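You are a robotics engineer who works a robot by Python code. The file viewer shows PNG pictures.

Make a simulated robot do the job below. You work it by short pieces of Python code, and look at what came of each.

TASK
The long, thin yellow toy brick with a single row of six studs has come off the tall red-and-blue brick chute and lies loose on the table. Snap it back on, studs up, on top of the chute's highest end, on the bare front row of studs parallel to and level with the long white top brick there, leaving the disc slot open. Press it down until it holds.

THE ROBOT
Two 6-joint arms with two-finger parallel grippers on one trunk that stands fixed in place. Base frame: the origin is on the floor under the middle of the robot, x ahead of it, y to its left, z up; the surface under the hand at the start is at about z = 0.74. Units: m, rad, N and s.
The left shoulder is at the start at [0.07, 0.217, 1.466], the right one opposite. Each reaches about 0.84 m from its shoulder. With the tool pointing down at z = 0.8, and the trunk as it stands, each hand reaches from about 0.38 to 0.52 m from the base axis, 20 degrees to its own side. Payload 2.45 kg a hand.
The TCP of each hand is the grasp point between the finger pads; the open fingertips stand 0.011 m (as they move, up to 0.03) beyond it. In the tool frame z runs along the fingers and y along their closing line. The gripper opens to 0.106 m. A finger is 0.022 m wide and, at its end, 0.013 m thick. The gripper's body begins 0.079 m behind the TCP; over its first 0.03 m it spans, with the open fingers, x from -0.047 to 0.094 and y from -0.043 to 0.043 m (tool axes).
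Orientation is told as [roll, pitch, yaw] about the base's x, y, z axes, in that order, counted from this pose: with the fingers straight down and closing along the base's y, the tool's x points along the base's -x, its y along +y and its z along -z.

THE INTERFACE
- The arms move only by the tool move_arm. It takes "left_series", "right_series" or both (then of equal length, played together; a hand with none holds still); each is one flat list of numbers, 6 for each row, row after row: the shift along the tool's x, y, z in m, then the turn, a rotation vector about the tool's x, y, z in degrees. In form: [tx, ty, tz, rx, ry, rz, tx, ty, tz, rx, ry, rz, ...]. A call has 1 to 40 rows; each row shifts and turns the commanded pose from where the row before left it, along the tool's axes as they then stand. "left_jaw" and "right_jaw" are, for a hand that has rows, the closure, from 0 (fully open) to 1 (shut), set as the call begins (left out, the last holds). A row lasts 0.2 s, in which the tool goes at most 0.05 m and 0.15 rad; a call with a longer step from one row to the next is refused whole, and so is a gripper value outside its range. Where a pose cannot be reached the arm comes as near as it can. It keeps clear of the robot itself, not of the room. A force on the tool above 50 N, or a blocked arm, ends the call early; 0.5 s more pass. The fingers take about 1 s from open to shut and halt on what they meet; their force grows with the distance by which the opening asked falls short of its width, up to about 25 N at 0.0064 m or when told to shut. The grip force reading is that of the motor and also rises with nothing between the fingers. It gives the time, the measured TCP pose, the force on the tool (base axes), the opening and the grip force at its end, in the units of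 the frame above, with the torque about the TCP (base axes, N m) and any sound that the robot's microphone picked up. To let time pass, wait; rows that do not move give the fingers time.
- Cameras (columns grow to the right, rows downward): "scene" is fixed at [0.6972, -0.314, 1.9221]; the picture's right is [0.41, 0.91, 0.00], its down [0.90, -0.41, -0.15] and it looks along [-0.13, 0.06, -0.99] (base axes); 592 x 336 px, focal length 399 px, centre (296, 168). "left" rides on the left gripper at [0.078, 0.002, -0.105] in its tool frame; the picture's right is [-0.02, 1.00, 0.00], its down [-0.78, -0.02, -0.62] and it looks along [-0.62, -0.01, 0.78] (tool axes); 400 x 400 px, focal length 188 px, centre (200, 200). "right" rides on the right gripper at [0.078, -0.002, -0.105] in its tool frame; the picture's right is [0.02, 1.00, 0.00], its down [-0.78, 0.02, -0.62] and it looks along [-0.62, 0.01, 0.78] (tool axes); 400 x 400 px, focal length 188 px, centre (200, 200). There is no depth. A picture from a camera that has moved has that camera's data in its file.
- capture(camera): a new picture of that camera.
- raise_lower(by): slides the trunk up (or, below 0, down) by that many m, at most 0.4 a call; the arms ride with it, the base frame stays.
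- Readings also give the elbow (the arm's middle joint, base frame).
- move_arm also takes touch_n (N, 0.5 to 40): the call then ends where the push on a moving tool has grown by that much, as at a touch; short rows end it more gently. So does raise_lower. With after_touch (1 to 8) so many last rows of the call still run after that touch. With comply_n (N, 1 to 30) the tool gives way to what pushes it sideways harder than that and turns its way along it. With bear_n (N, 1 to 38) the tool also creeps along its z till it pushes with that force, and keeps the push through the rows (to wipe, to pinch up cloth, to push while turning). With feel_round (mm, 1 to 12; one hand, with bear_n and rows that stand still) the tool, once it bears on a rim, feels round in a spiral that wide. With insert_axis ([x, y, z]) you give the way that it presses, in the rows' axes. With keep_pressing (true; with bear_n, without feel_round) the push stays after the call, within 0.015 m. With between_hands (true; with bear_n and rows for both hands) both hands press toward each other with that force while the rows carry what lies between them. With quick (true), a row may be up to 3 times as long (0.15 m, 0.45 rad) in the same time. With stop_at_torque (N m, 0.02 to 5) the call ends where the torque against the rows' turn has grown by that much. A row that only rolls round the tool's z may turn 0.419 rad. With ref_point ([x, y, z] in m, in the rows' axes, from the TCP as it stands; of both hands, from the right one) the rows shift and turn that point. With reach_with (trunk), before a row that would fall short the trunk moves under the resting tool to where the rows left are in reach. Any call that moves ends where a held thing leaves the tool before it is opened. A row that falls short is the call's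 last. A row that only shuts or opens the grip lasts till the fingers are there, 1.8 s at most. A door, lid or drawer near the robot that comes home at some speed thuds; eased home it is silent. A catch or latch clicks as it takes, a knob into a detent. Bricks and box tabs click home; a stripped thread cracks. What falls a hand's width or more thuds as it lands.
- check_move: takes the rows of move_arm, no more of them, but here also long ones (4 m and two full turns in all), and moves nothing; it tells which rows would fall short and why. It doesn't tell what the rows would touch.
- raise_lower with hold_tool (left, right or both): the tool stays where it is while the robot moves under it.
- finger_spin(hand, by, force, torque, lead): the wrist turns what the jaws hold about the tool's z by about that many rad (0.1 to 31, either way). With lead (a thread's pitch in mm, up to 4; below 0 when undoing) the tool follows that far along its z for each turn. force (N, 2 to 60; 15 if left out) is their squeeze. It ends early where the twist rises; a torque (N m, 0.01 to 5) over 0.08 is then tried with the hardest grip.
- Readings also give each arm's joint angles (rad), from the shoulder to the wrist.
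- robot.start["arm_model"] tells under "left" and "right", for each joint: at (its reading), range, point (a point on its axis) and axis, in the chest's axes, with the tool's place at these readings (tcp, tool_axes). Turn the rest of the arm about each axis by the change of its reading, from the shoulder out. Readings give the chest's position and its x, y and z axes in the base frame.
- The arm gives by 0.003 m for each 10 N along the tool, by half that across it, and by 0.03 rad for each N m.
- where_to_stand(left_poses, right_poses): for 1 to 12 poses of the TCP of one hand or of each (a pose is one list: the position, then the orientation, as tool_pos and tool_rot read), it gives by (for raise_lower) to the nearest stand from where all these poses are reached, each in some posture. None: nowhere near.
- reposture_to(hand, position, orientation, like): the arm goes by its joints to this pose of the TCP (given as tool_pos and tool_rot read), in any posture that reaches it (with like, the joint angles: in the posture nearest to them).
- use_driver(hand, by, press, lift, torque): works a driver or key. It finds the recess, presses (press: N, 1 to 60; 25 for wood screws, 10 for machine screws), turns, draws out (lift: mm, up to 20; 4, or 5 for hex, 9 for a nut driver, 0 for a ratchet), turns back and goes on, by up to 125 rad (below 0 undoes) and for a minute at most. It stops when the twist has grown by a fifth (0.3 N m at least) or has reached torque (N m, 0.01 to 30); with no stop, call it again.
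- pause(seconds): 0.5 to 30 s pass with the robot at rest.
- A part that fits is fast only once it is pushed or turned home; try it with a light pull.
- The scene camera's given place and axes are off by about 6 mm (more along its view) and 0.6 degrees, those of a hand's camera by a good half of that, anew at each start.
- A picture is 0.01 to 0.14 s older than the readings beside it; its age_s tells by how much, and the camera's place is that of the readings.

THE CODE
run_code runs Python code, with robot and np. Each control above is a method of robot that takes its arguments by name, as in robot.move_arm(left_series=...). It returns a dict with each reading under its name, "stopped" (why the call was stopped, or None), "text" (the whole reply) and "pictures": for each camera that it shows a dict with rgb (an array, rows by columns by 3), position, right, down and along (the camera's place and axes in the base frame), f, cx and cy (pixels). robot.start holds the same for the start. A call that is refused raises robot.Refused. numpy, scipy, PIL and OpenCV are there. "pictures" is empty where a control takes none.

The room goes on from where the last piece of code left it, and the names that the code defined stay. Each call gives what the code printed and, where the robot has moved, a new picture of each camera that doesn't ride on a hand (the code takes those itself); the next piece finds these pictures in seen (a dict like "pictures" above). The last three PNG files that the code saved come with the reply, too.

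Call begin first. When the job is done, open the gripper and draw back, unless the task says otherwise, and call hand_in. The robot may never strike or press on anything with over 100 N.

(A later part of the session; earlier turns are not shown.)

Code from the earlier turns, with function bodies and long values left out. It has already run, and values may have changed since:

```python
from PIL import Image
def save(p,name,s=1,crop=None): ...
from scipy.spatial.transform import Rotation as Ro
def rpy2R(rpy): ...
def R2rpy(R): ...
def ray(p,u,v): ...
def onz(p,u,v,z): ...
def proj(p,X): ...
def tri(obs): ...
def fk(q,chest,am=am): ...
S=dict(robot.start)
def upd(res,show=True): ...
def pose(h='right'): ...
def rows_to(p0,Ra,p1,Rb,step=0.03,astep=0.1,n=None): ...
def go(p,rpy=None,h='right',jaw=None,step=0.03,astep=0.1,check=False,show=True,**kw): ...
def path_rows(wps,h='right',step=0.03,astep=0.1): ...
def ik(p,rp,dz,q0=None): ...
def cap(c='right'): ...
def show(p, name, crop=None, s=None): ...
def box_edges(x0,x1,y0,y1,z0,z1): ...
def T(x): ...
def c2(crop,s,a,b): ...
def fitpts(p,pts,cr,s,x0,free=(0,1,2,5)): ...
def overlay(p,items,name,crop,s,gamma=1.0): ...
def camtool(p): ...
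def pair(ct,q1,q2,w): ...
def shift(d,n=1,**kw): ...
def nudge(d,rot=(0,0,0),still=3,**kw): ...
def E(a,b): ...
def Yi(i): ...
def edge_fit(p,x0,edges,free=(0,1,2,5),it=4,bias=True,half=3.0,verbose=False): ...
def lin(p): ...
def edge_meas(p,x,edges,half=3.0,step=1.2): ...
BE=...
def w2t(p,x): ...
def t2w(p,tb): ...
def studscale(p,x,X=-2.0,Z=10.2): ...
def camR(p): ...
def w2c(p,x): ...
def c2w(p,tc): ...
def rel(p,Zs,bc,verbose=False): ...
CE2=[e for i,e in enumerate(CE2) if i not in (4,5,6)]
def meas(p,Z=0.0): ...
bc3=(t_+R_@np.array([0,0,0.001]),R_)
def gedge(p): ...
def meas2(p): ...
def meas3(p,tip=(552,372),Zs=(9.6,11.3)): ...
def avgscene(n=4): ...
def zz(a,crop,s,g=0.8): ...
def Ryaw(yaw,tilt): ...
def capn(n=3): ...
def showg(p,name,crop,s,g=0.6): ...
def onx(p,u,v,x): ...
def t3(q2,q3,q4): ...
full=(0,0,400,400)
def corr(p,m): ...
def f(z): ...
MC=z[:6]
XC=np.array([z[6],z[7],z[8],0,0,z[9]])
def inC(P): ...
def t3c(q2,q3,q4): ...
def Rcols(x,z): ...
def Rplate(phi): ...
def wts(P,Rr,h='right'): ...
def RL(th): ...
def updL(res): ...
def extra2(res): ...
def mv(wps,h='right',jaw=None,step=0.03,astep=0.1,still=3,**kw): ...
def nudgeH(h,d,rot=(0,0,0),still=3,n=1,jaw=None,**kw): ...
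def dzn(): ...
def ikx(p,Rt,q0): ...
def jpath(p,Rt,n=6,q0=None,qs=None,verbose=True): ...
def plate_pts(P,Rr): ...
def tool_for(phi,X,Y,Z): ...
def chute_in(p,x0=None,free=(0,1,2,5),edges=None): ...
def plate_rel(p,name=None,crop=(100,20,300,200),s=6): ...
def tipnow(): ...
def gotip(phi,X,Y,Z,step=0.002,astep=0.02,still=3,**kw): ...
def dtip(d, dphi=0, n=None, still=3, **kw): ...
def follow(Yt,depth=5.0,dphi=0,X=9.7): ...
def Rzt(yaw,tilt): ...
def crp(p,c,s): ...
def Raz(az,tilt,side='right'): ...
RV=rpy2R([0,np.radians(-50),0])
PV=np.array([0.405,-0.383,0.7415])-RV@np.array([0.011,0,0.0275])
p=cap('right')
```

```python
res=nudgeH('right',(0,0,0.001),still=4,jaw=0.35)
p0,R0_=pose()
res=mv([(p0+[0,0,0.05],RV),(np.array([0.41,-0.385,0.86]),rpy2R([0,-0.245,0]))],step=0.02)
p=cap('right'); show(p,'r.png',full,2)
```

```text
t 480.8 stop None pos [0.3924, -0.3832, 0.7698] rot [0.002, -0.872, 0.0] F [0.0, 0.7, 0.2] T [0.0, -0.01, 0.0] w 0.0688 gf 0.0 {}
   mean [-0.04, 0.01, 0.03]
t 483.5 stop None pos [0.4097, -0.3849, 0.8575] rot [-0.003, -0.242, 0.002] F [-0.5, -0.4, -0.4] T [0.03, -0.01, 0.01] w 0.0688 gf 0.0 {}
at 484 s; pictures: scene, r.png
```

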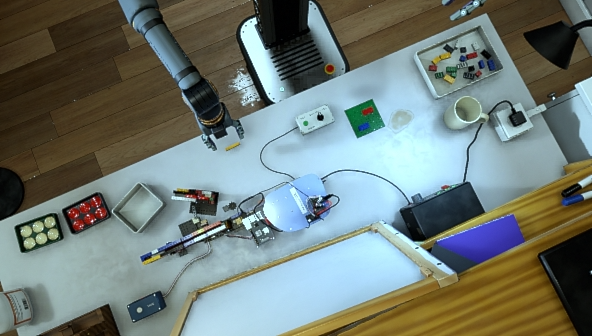

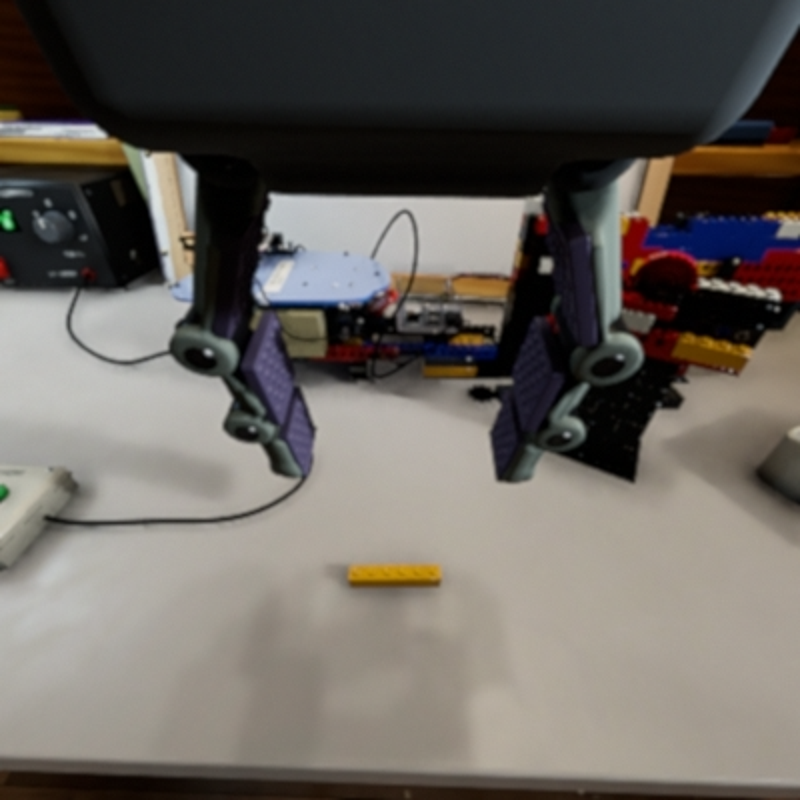

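```python
print(BE[:3] if isinstance(BE,list) else BE); print(len(BE)); print(bc3, MC, XC)
print([ (np.round(np.array(e[0])*1000,1).tolist(),np.round(np.array(e[1])*1000,1).tolist()) for e in CE2])
print([ (np.round(np.array(e[0])*1000,1).tolist(),np.round(np.array(e[1])*1000,1).tolist()) for e in BE])
res=mv([(np.array([0.405,-0.383,0.80]),rpy2R([0,-0.245,0]))],step=0.02)
p=cap('right'); show(p,'r.png',(130,100,270,200),7)
```

```text
[(array([-0.0039,  0.021 ,  0.    ]), array([-0.0039, -0.021 ,  0.    ])), (array([-0.0039,  0.021 ,  0.0096]), array([-0.0039, -0.021 ,  0.0096])), (array([0.0039, 0.021 , 0.0096]), array([ 0.0039, -0.021 ,  0.0096]))]
7
(array([-0.0007, -0.0237,  0.1533]), array([[-0.0283,  0.9996, -0.0077],
       [ 0.6089,  0.0233,  0.7929],
       [ 0.7928,  0.0177, -0.6093]])) [ 0.0002  0.0033  0.0021  0.0013  0.0045 -0.0078] [ 0.6159 -0.4874  0.8793  0.      0.      0.0142]
[([-3.9, 2.0, -9.6], [-3.9, -26.0, -9.6]), ([-3.9, -28.0, -11.5], [-3.9, -28.0, -17.5]), ([-3.9, -30.0, -19.2], [-3.9, -42.0, -19.2]), ([-3.9, -44.0, -21.5], [-3.9, -44.0, -26.5]), ([-3.9, -4.0, -31.0], [-3.9, -4.0, -36.0]), ([-3.9, -12.0, -31.0], [-3.9, -12.0, -36.0]), ([-3.9, -6.0, -28.8], [-3.9, -10.0, -28.8]), ([-3.9, -6.0, -38.4], [-3.9, -10.0, -38.4]), ([-3.9, -28.0, -50.0], [-3.9, -28.0, -55.5]), ([-3.9, -31.0, -57.6], [-3.9, -76.0, -57.6]), ([-3.9, -100.0, -57.6], [-3.9, -140.0, -57.6]), ([-3.9, -76.0, -11.5], [-3.9, -76.0, -17.0]), ([-3.9, -76.0, -31.0], [-3.9, -76.0, -36.0]), ([-3.9, 4.0, -2.0], [-3.9, 4.0, -8.0]), ([-3.9, -92.0, -21.5], [-3.9, -92.0, -26.5]), ([-3.9, -100.0, -28.8], [-3.9, -140.0, -28.8])]
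[([-3.9, 21.0, 0.0], [-3.9, -21.0, 0.0]), ([-3.9, 21.0, 9.6], [-3.9, -21.0, 9.6]), ([3.9, 21.0, 9.6], [3.9, -21.0, 9.6]), ([-3.9, 23.9, 2.0], [-3.9, 23.9, 8.0]), ([-3.9, -23.9, 2.0], [-3.9, -23.9, 8.0]), ([-2.5, 23.9, 9.6], [2.5, 23.9, 9.6]), ([-2.5, -23.9, 9.6], [2.5, -23.9, 9.6])]
t 484.8 stop None pos [0.4055, -0.3827, 0.8028] rot [0.004, -0.249, -0.002] F [0.1, 0.5, -0.3] T [-0.02, 0.0, -0.01] w 0.0688 gf 0.0 {}
at 485 s; pictures: scene, r.png
```

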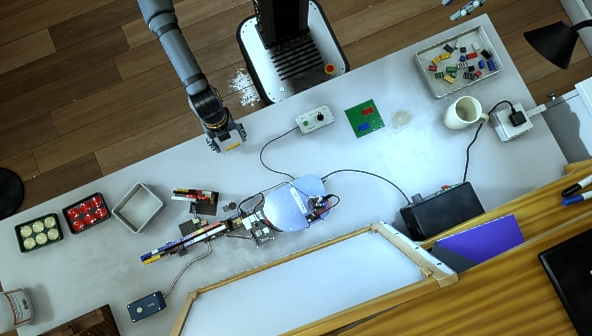

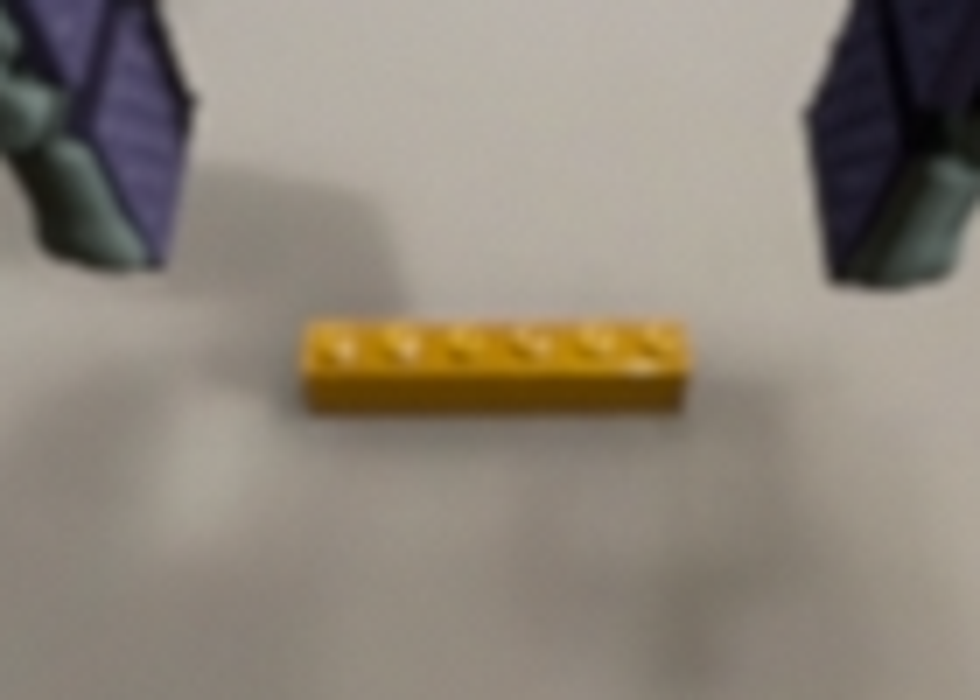

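```python
cr=(130,100,270,200)
pc=corr(capn(3),MC)
x0,e=fitpts(pc,[((-3.9,23.9,0),(308,412)),((-3.9,-23.9,0),(684,411)),((-3.9,23.9,9.6),(303,376)),((-3.9,-23.9,9.6),(689,374)),((3.9,23.9,9.6),(308,323)),((3.9,-23.9,9.6),(681,322))],cr,7,[0.41,-0.383,0.7415,0,0,0],free=(0,1,5))
print(x0,e)
xb=edge_fit(pc,x0,BE,free=(0,1,5));print(xb)
xb2=edge_fit(pc,x0,BE,free=(0,1,2,5));print(xb2)
overlay(pc,[(xb[0],BE,(0,255,0))],'r.png',cr,7)
print(pose())
```

```text
[ 0.4108 -0.3842  0.7415  0.      0.      0.0383] 0.5417184992215894
(array([ 0.4105, -0.3841,  0.7415,  0.    ,  0.    ,  0.036 ]), np.float64(0.04), 0.2, 131)
(array([ 0.4103, -0.3841,  0.7418,  0.    ,  0.    ,  0.0362]), np.float64(0.06), 0.2, 131)
(array([ 0.4055, -0.3827,  0.8028]), array([[-0.9692,  0.001 ,  0.2464],
       [ 0.0019,  1.    ,  0.0035],
       [-0.2464,  0.0039, -0.9692]]))
at 485 s; pictures: r.png
```

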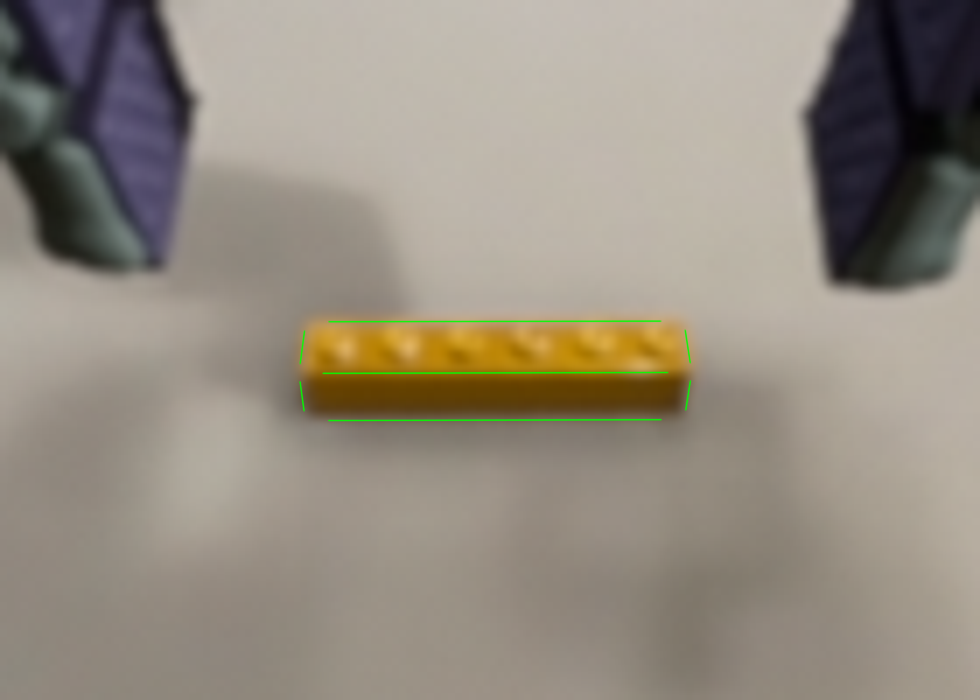

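```python
RG=rpy2R([0,-0.245,0.034]); PGB=np.array([0.4054,-0.3843,0.7718])
res=mv([(PGB+[0,0,0.012],RG)],step=0.01,jaw=0.41)
res=mv([(PGB+[0,0,0.002],RG)],step=0.003,touch_n=2.5)
res=mv([(PGB,RG)],step=0.001,touch_n=2.5)
p=cap('right'); show(p,'r.png',(130,120,270,220),7)
```

```text
t 485.9 stop None pos [0.4032, -0.3834, 0.7841] rot [-0.005, -0.242, 0.038] F [-1.0, -0.4, -1.2] T [0.01, -0.03, -0.03] w 0.0628 gf 0.1 {}
t 487.5 stop None pos [0.4083, -0.3857, 0.7722] rot [0.004, -0.244, 0.035] F [-1.1, 0.3, -0.8] T [0.0, 0.04, -0.03] w 0.0628 gf 0.2 {}
t 489.1 stop None pos [0.4053, -0.3852, 0.7728] rot [0.004, -0.246, 0.035] F [0.1, -1.0, 0.9] T [-0.01, 0.0, -0.01] w 0.0628 gf 0.0 {}
at 489 s; pictures: scene, r.png
```

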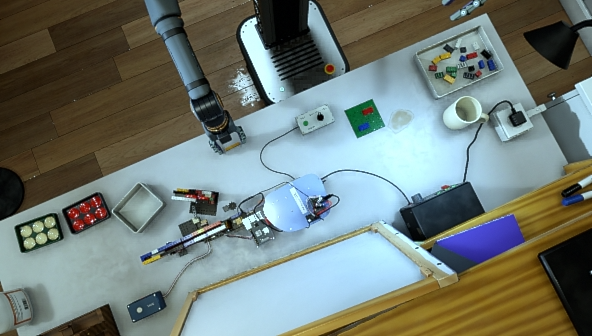

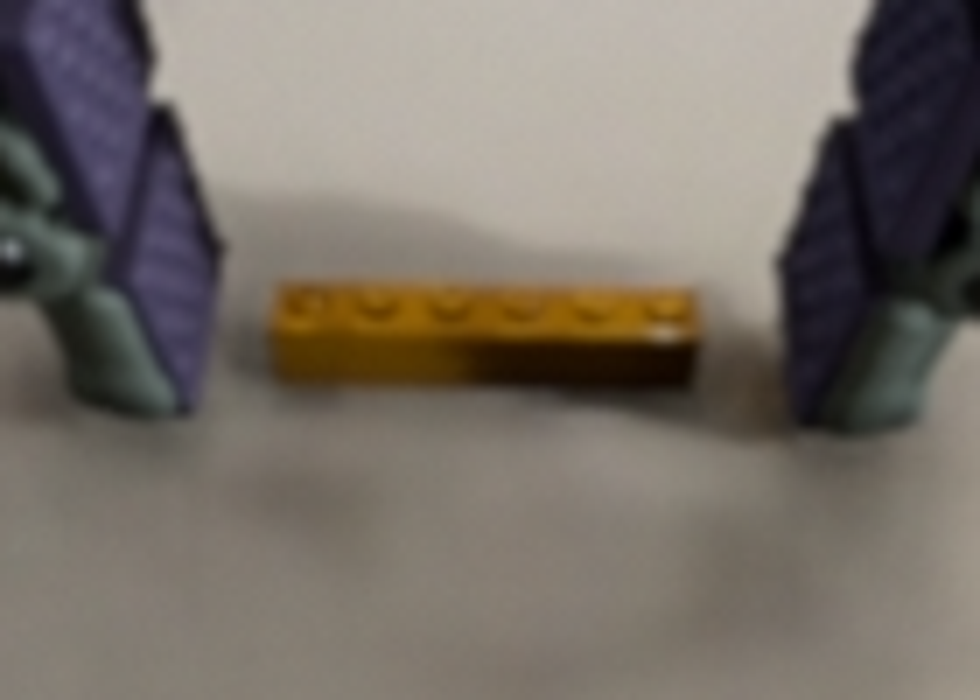

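```python
res=nudgeH('right',(0,0.0010,-0.0008),still=3,jaw=0.505)
p=cap('right'); show(p,'r0.png',(130,120,270,220),7)
res=nudgeH('right',(0,0,0),still=3,jaw=0.63)
res=nudgeH('right',(0,0,0),still=3,jaw=1.0)
pg=capn(4); show(pg,'r.png',(130,120,270,220),7)
```

```text
t 490.0 stop None pos [0.4046, -0.3833, 0.7725] rot [0.004, -0.245, 0.027] F [-0.5, -0.6, 0.6] T [-0.02, -0.01, -0.02] w 0.0527 gf 0.0 {}
   mean [-0.05, 0.12, -0.29]
t 491.4 stop None pos [0.4027, -0.384, 0.7706] rot [0.001, -0.251, 0.028] F [-0.3, -1.1, 0.6] T [0.02, -0.01, 0.0] w 0.0476 gf 20.2 {}
   mean [-0.02, 0.04, -0.19]
t 492.4 stop None pos [0.4028, -0.3839, 0.7706] rot [0.001, -0.251, 0.028] F [-0.5, 0.5, 0.2] T [-0.03, 0.01, 0.02] w 0.0476 gf 20.3 {}
   mean [0.04, 0.23, -0.1]
at 492 s; pictures: scene, r0.png, r.png
```

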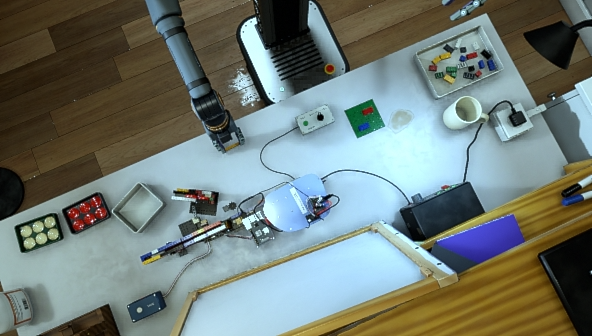

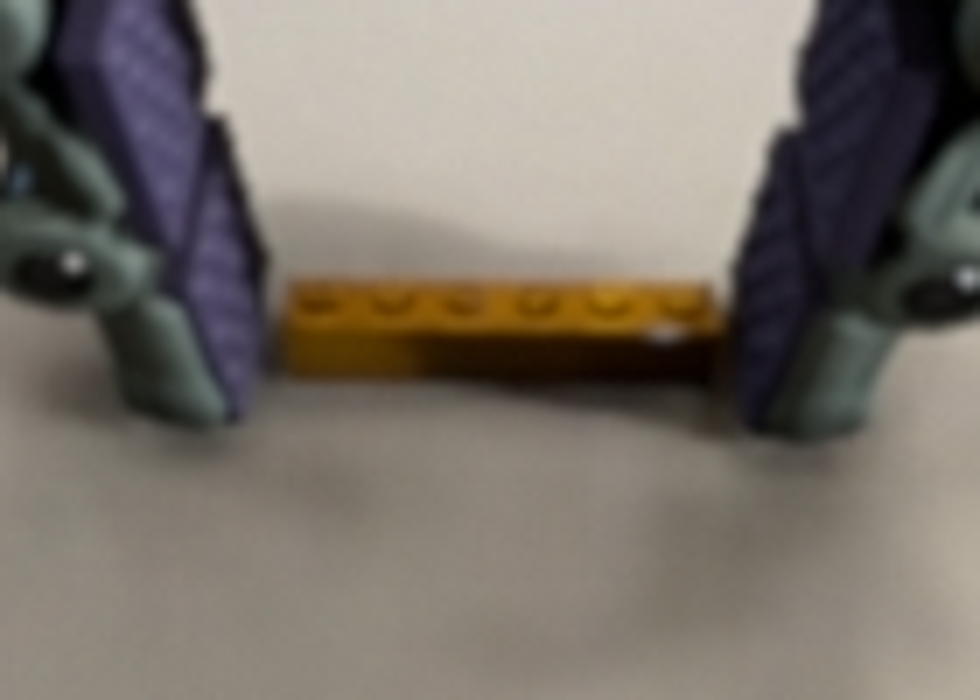

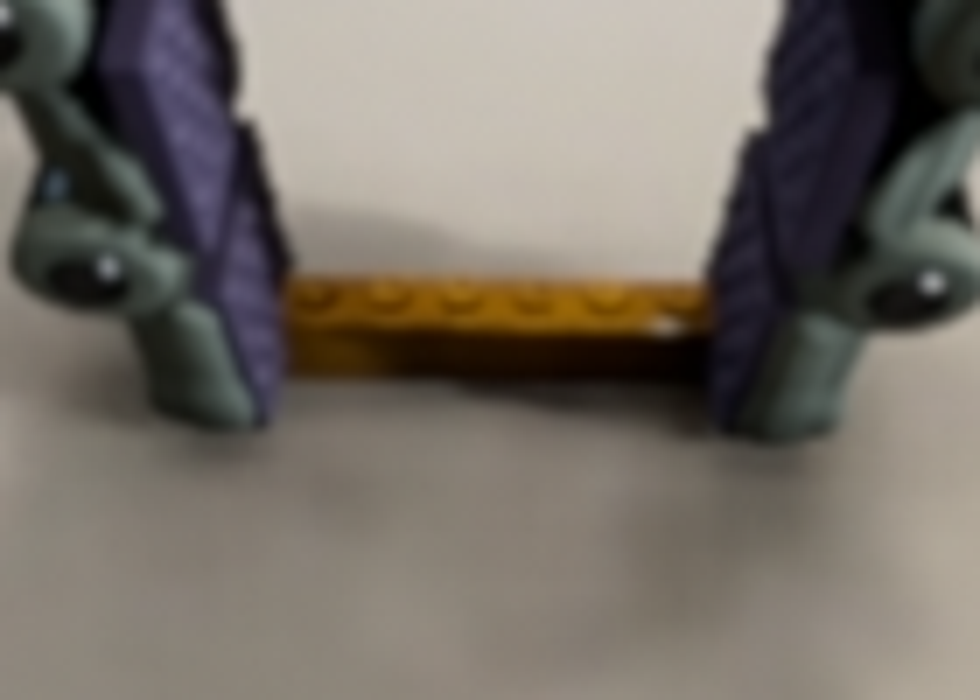

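```python
cr=(130,120,270,220)
pc=corr(pg,MC)
BE3=[E((-3.9,19,0),(-3.9,-19,0)),E((-3.9,19,9.6),(-3.9,-19,9.6)),E((3.9,19,9.6),(3.9,-19,9.6))]
xg=edge_fit(pc,[0.4104,-0.3841,0.7415,0,0,0.03],BE3,free=(0,5),verbose=True);print(xg)
print(studscale(pc,xg[0]))
overlay(pc,[(xg[0],BE,(0,255,0))],'r0.png',cr,7)
res=mv([(pose()[0]+[0,0,0.04],pose()[1])],step=0.01)
pg2=capn(4); show(pg2,'r.png',cr,7)
```

```text
{0: 0.19, 1: -0.12, 2: 0.11}
(array([ 0.411 , -0.3841,  0.7415,  0.    ,  0.    , -0.0033]), np.float64(-1.18), 0.52, 117)
[2821.03    8.5    -0.86    6.65]
t 494.1 stop None pos [0.4025, -0.3821, 0.8093] rot [0.001, -0.251, 0.028] F [-0.2, -0.1, -0.1] T [0.01, 0.0, 0.02] w 0.0476 gf 20.1 {}
at 494 s; pictures: scene, r0.png, r.png
```

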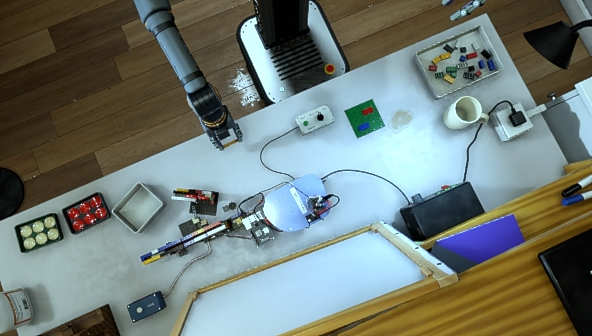

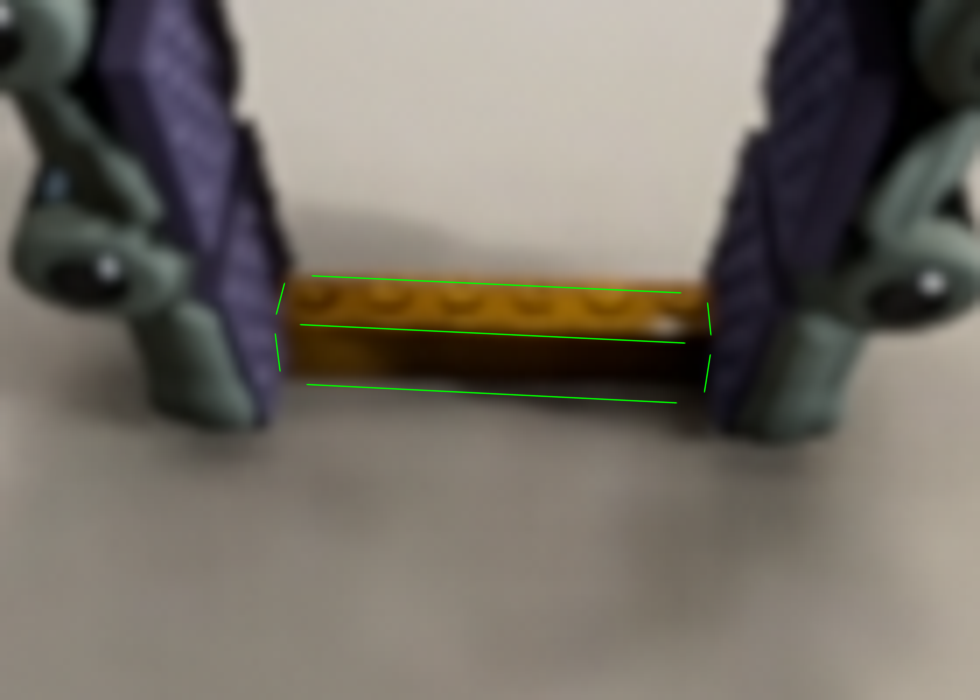

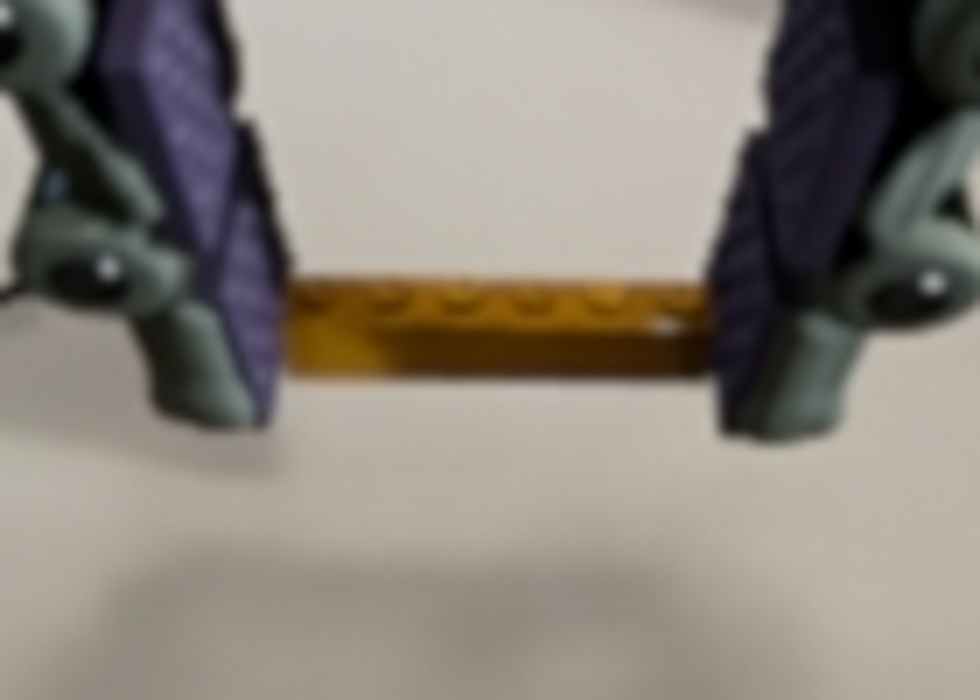

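```python
q=dict(pc);q['rgb']=pg2['rgb']
xg=edge_fit(q,[0.412,-0.3841,0.7415,0,0,0.03],BE3,free=(0,5),verbose=True);print(xg)
xg2=edge_fit(q,xg[0],BE3,free=(0,4,5),verbose=True);print(xg2)
print(studscale(q,xg[0]))
overlay(q,[(xg[0],BE,(0,255,0))],'r0.png',cr,7)
print(w2c(q,xg[0]))
print(bc3)
qq=dict(pg);qq['rgb']=pg2['rgb']
print(c2w(qq,bc3))
print(q['position'],pg['position'])
```

```text
{0: 0.01, 1: -0.16, 2: 0.06}
(array([ 0.4122, -0.3841,  0.7415,  0.    ,  0.    ,  0.0401]), np.float64(0.35), 0.3, 114)
{0: 0.0, 1: -0.0, 2: -0.0}
(array([ 0.4124, -0.3841,  0.7415,  0.    , -0.0314,  0.0407]), np.float64(0.27), 0.29, 114)
[1236.21    8.03   -0.32   17.7 ]
(array([-0.0004, -0.0257,  0.153 ]), array([[-0.0145,  0.9999, -0.0083],
       [ 0.6051,  0.0154,  0.7961],
       [ 0.7961,  0.0066, -0.6052]]))
(array([-0.0007, -0.0237,  0.1533]), array([[-0.0283,  0.9996, -0.0077],
       [ 0.6089,  0.0233,  0.7929],
       [ 0.7928,  0.0177, -0.6093]]))
[ 0.4102 -0.3853  0.7416  0.0031 -0.0064  0.0181]
[ 0.306  -0.3886  0.8545] [ 0.3024 -0.389   0.8531]
at 494 s; pictures: r0.png
```

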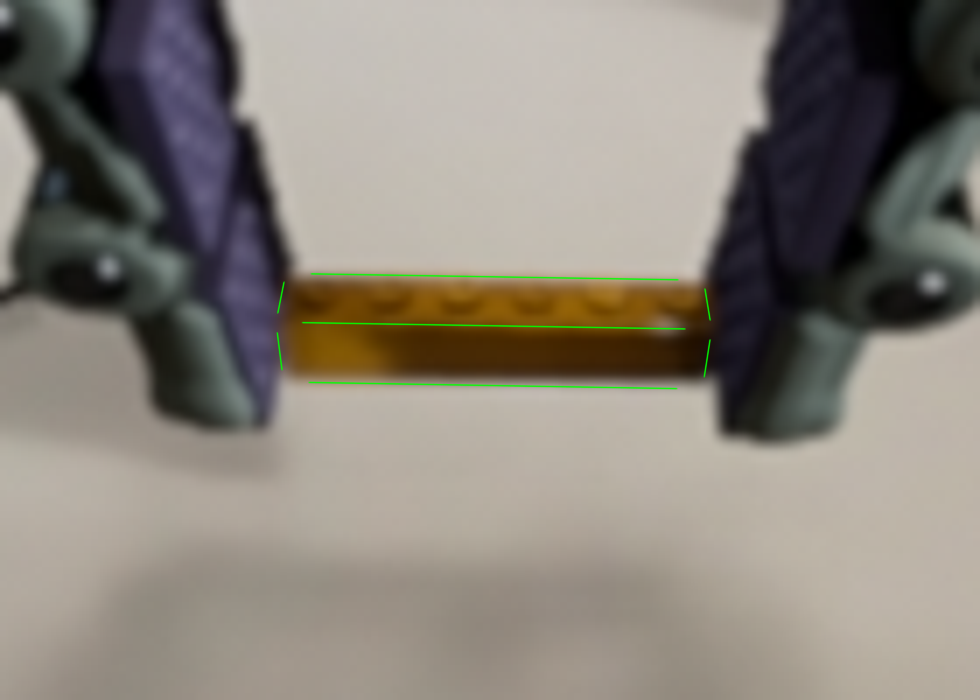

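```python
bc3_old=bc3
bc3=w2c(q,[0.4122,-0.3844,0.7415,0,0,0.036])
R245=rpy2R([0,-0.248,0.0])
res=mv([(np.array([0.42,-0.385,0.86]),R245),(np.array([0.47,-0.385,0.97]),R245),(np.array([0.54,-0.45,1.02]),R245)])
print(dzn(), S['left_tool_pos'])
```

```text
t 497.1 stop None pos [0.5433, -0.4526, 1.0194] rot [0.001, -0.246, 0.003] F [-1.1, 0.2, 0.8] T [-0.02, 0.0, -0.01] w 0.0476 gf 20.2 {}
-0.1358999999999999 [0.3987, 0.2384, 1.0895]
at 497 s; pictures: scene
```

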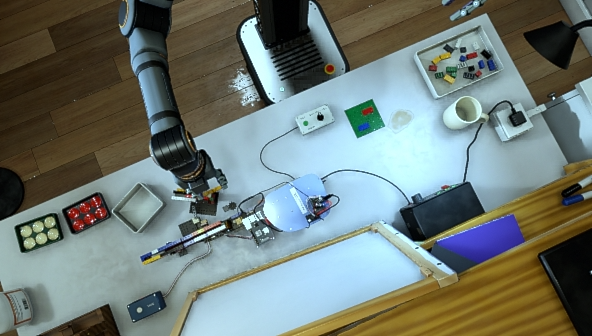

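```python
res=upd(robot.raise_lower(by=-0.064))
print(dzn())
res=mv([(np.array([0.57,-0.507,0.958]),R245)],step=0.02)
p=capn(4); showg(p,'r0.png',(110,120,290,300),5,0.6)
res=mv([(np.array([0.603,-0.507,0.945]),R245)],step=0.02)
p1=capn(4); showg(p1,'r.png',(120,100,270,210),7,0.6)
```

```text
t 498.4 stop None pos [0.5435, -0.4524, 0.9568] rot [0.001, -0.246, 0.003] F [-0.5, -0.2, 0.2] T [-0.03, 0.0, 0.0] w 0.0476 gf 19.6 {}
-0.20009999999999994
t 499.9 stop None pos [0.571, -0.5069, 0.958] rot [0.001, -0.246, 0.003] F [0.0, 0.1, -0.3] T [0.03, -0.02, 0.0] w 0.0476 gf 19.9 {}
t 501.8 stop None pos [0.6014, -0.5084, 0.9465] rot [-0.003, -0.251, -0.004] F [-0.4, 0.9, 0.0] T [0.03, -0.01, -0.03] w 0.0476 gf 19.9 {}
at 502 s; pictures: scene, r0.png, r.png
```

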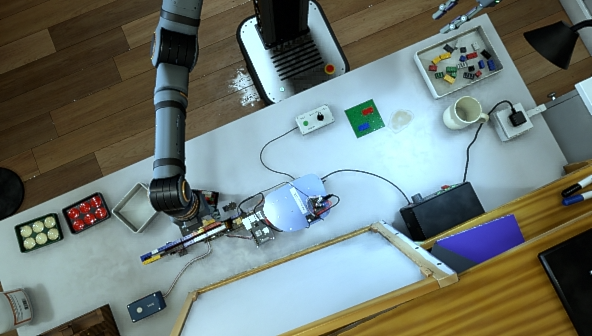

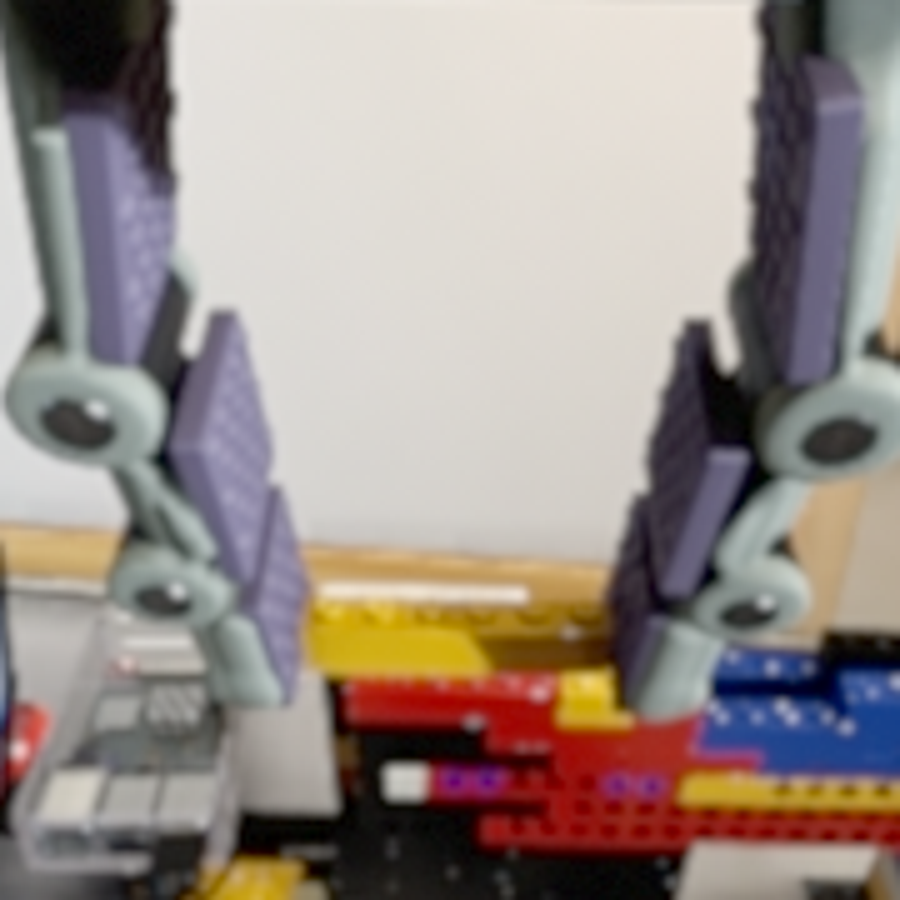

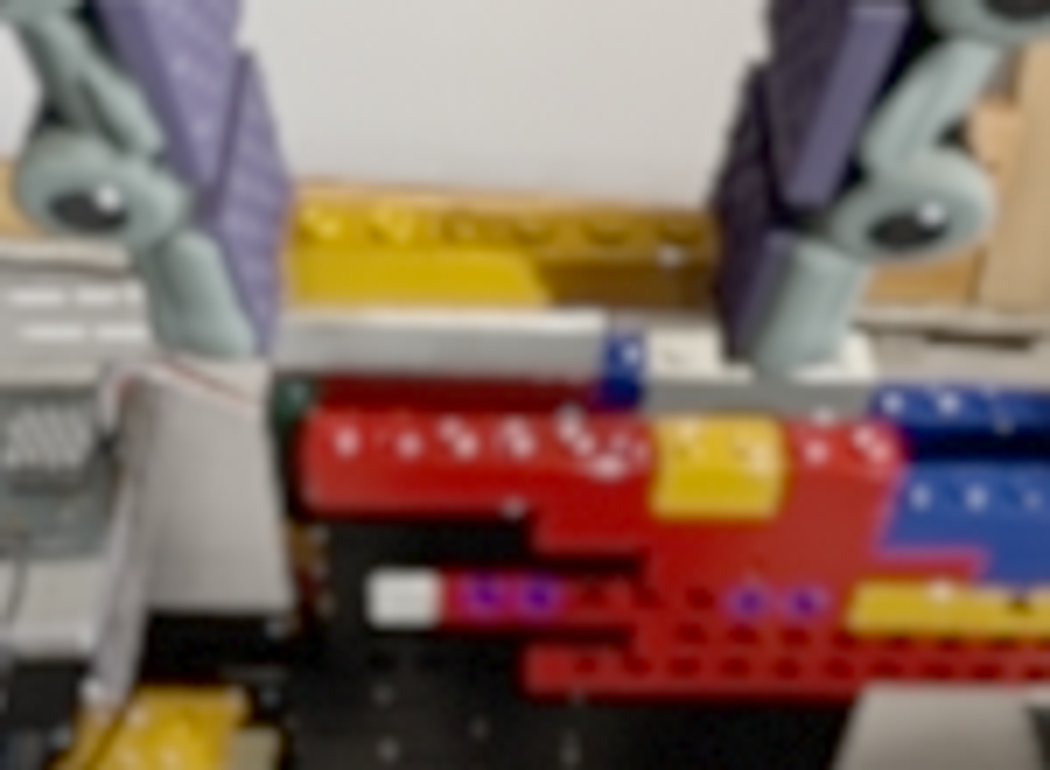

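```python
def rel(p,free=(0,1,2,5),pr=True):
    pc=corr(p,MC)
    x=edge_fit(pc,np.r_[XCH],CE2,free=free,half=3.5,it=2)[0]
    r_=edge_fit(pc,x,CE2,free=free,it=3);xc=r_[0]
    t,Rr=T(xc);tb_,Rb=T(c2w(pc,bc3))
    d=(Rr.T@(tb_-t)-[0,-0.02,0])*1000
    rv=Ro.from_matrix(Rr.T@Rb).as_rotvec()
    t0,R0=T(XCH);dk=(R0.T@(tb_-t0)-[0,-0.02,0])*1000
    if pr: print('   vis',np.round(d,2),'rot',np.round(rv,3),'kin',np.round(dk,2),'chute',np.round(xc[:3]*1000,1),round(xc[5],4),r_[1:])
    return d,rv,dk,xc
XCH=np.array([0.6155,-0.4875,0.8793,0,0,0.008])
rel(p1)
res=mv([(np.array([0.6055,-0.507,0.917]),R245)],step=0.008,touch_n=3)
for i in range(3):
    res=nudge((0,0,0),still=3)
    rel(capn(2))
p=capn(3);showg(p,'r.png',(130,110,260,200),8,0.7)
```

```text
   vis [-5.59 -0.63 34.51] rot [-0.004  0.    -0.004] kin [-4.98 -1.73 37.18] chute [ 616.1 -488.6  882. ] 0.0096 (np.float64(0.35), 0.55, 149)
t 503.8 stop None pos [0.6043, -0.5065, 0.9144] rot [-0.002, -0.248, 0.004] F [-0.2, 1.4, -0.7] T [-0.01, 0.03, -0.03] w 0.0476 gf 20.2 {}
t 504.7 stop None pos [0.6046, -0.5062, 0.9144] rot [-0.002, -0.248, 0.004] F [0.7, 0.4, -0.1] T [-0.03, 0.0, 0.01] w 0.0476 gf 20.2 {}
   vis [-2.78  1.13  3.83] rot [-0.005  0.002 -0.002] kin [-3.05  0.51  5.92] chute [ 615.1 -488.1  881.4] 0.015 (np.float64(0.24), 0.42, 170)
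t 505.6 stop None pos [0.6045, -0.5063, 0.9144] rot [-0.002, -0.248, 0.004] F [-1.0, 0.7, -0.4] T [-0.01, 0.01, 0.03] w 0.0476 gf 20.1 {}
   vis [-2.67  0.98  3.68] rot [-0.005  0.002 -0.002] kin [-3.05  0.5   5.92] chute [ 615.  -488.   881.5] 0.0155 (np.float64(0.23), 0.42, 171)
t 506.5 stop None pos [0.6045, -0.5063, 0.9144] rot [-0.002, -0.248, 0.004] F [0.5, 1.1, -0.3] T [0.01, 0.03, 0.02] w 0.0476 gf 20.4 {}
   vis [-2.67  0.99  3.68] rot [-0.005  0.002 -0.003] kin [-3.05  0.5   5.92] chute [ 615.  -488.   881.5] 0.0158 (np.float64(0.22), 0.42, 171)
at 507 s; pictures: scene, r.png
```

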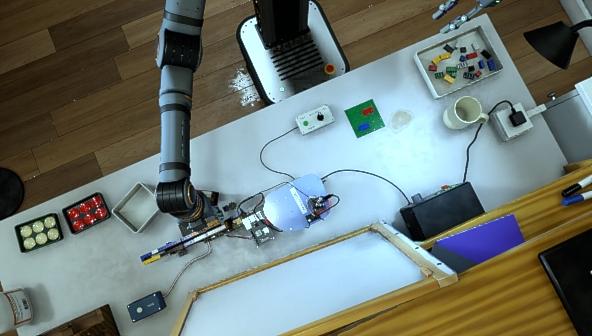

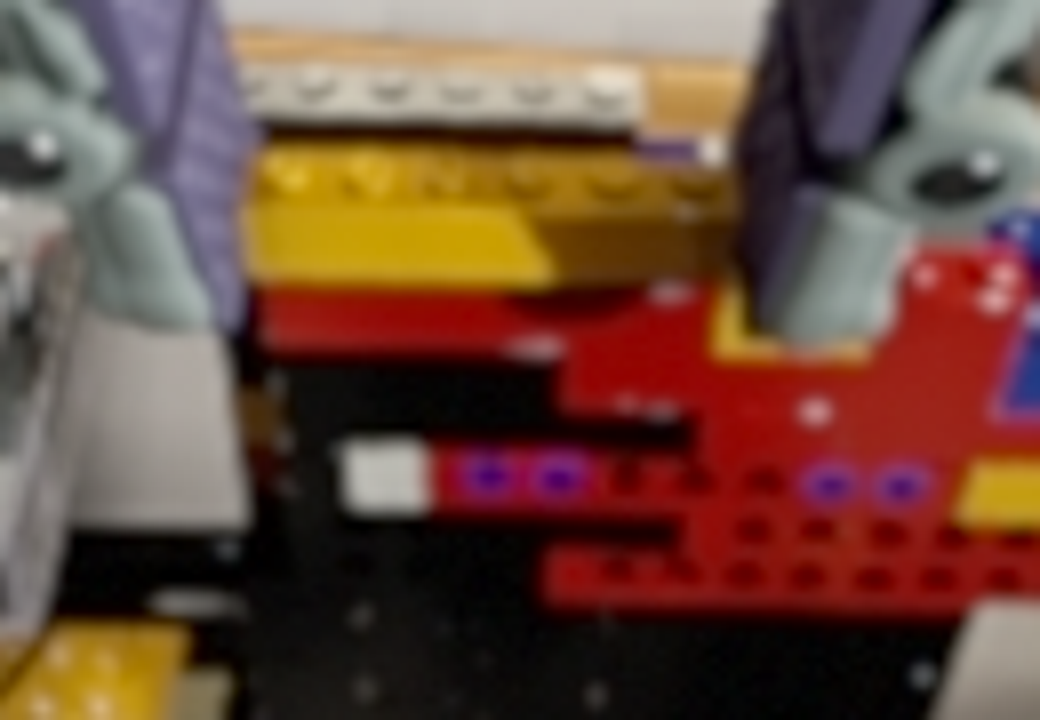

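```python
XCH=np.array([0.6151,-0.4880,0.8793,0,0,0.014])
pcx=corr(p,MC);tb_,Rb=T(c2w(pcx,bc3));p0,Ra=pose()
BT=(Ra.T@(tb_-p0),Ra.T@Rb)   # brick in tool frame
print(BT)
def kin():
    p0,Ra=pose();t0,R0=T(XCH)
    return (R0.T@(p0+Ra@BT[0]-t0)-[0,-0.02,0])*1000, Ro.from_matrix(R0.T@Ra@BT[1]).as_rotvec()
def tool_at(d,rv=(0,0,0)):
    t0,R0=T(XCH);Rb=R0@Ro.from_rotvec(rv).as_matrix();Rt=Rb@BT[1].T
    return t0+R0@(np.array(d)/1000+[0,-0.02,0])-Rt@BT[0],Rt
def mq(rows,**kw):
    res=robot.move_arm(right_series=[float(v) for v in rows],**kw);upd(res,False)
    for ln in res['text'].split('\n'):
        if not ln.startswith(('time_s','left_','right_','right joints','left joints','trunk','chest','stopped in row')): print('   >>',ln)
    return res
def servo(d,rv=(0,0,0),tol=0.35,ztol=1.0,it=6,rtol=0.008):
    for i in range(it):
        k,r=kin();e=np.array(d)-k
        if np.abs(e[:2]).max()<tol and abs(e[2])<ztol and np.abs(r-rv).max()<rtol: break
        pt,Rt=tool_at(d,rv);p0,Ra=pose()
        g=1.0 if i==0 else 0.7
        Rt2=Ra@Ro.from_rotvec(g*Ro.from_matrix(Ra.T@Rt).as_rotvec()).as_matrix()
        res=mq(rows_to(p0,Ra,p0+g*(pt-p0),Rt2,step=0.003)+[0.]*18,touch_n=4)
        if res['stopped']: print('servo stop',S['right_contact_force']);break
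    k,r=kin();print('servo',i,np.round(k,2),np.round(r,3))
def down(mm,touch=2.5,step=0.5):
    p0,Ra=pose();n=int(np.ceil(mm/step))
    res=mq(list(np.r_[Ra.T@np.array([0,0,-mm/n/1000]),0,0,0])*n+[0.]*12,touch_n=touch)
    st=res['stopped'];res=mq([0.]*18);k,r=kin()
    print('down',bool(st),np.round(k,2),np.round(r,3),'F',res.get('right_mean force'),'T',S['right_ft_torque'])
    return res
def up(mm):
    p0,Ra=pose();n=int(np.ceil(mm/2))
    return mq(list(np.r_[Ra.T@np.array([0,0,mm/n/1000]),0,0,0])*n+[0.]*12)
print(kin())
servo((-3,0,5))
down(7)
p=capn(3);rel(p);showg(p,'r.png',(130,110,260,200),8,0.7)
```

```text
(array([-0.0007, -0.0007,  0.0303]), array([[-0.969 ,  0.01  , -0.247 ],
       [ 0.0096,  1.    ,  0.0027],
       [ 0.247 ,  0.0003, -0.969 ]]))
(array([-2.7629,  1.0096,  5.9203]), array([-0.0046,  0.0016, -0.0009]))
servo 5 [-2.05 -0.34  4.22] [ 0.004  0.001 -0.001]
down True [-2.8   1.04 -0.67] [ 0.003 -0.    -0.001] F [-0.13, 0.13, 1.29] T [-0.01, -0.03, 0.01]
   vis [-0.77 -0.33 -7.17] rot [0.004 0.004 0.004] kin [-2.47  0.07 -1.56] chute [ 613.5 -487.6  884.9] 0.0081 (np.float64(0.16), 0.83, 177)
at 517 s; pictures: scene, r.png
```

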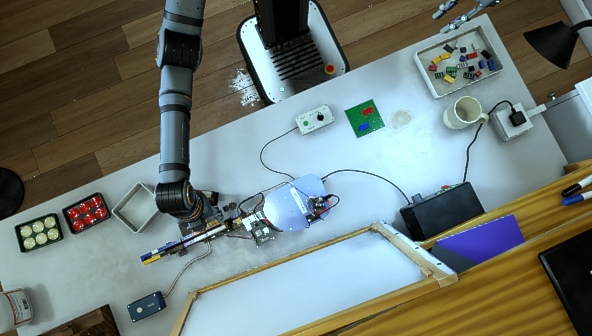

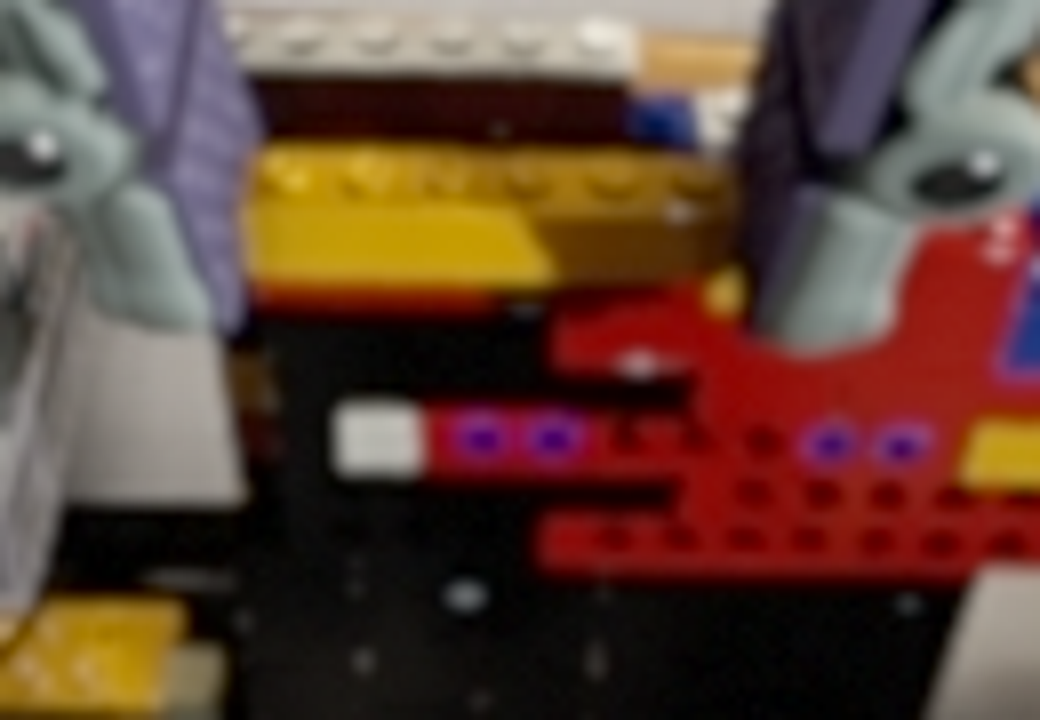

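```python
XCH=np.array([0.6171,-0.4880,0.8793,0,0,0.014])
print(kin())
out=[]
for X in (-2.2,0,1.0):
    up(4)
    servo((X,0,3.5),tol=0.5)
    down(7)
    res=mq([0.]*18);print('  again',np.round(kin()[0],2),res.get('right_mean force'))
    p=capn(3);rel(p);out.append(p)
ims=[]
for p in out:
    showg(p,'t.png',(140,135,250,185),8,0.7);ims.append(np.array(Image.open('t.png')))
Image.fromarray(np.vstack(ims)).save('r.png')
```

```text
(array([-4.8047,  1.0643, -0.6683]), array([ 0.0031, -0.0005, -0.0009]))
servo 3 [-1.82  0.33  4.08] [-0.004  0.007  0.   ]
down True [-1.91  0.54  0.88] [-0.004  0.007  0.   ] F [-0.26, -0.51, 1.09] T [-0.01, -0.01, -0.03]
  again [-2.01  0.54  0.88] [-0.03, -0.22, 1.26]
   vis [ 0.27  0.37 -2.7 ] rot [-0.002  0.008 -0.001] kin [-1.99  1.6  -1.71] chute [ 614.8 -486.8  880.3] 0.0149 (np.float64(0.23), 0.44, 176)
servo 1 [-0.33  0.35  3.26] [ 0.001 -0.003 -0.   ]
down True [ 0.46 -0.46 -0.14] [ 0.001 -0.003 -0.   ] F [0.08, 0.01, 0.93] T [-0.04, 0.01, -0.01]
  again [ 0.46 -0.46 -0.14] [0.07, 0.11, 1.01]
   vis [ 1.93 -0.42 -2.45] rot [ 0.    -0.001 -0.001] kin [-0.35 -1.24 -1.93] chute [ 614.9 -488.9  879.8] 0.0121 (np.float64(0.25), 0.4, 176)
servo 2 [1.17 0.43 3.56] [ 0.001 -0.003 -0.   ]
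down True [0.97 0.23 0.86] [ 0.001 -0.003 -0.   ] F [-0.06, 0.1, 0.8] T [-0.02, -0.03, -0.01]
  again [0.97 0.23 0.86] [0.13, -0.1, 1.2]
   vis [ 3.36 -0.17 -2.55] rot [ 0.001 -0.003 -0.001] kin [ 2.58 -0.21 -0.23] chute [ 616.3 -488.1  881.6] 0.0147 (np.float64(0.26), 0.44, 177)
at 538 s; pictures: scene, t.png, r.png
```

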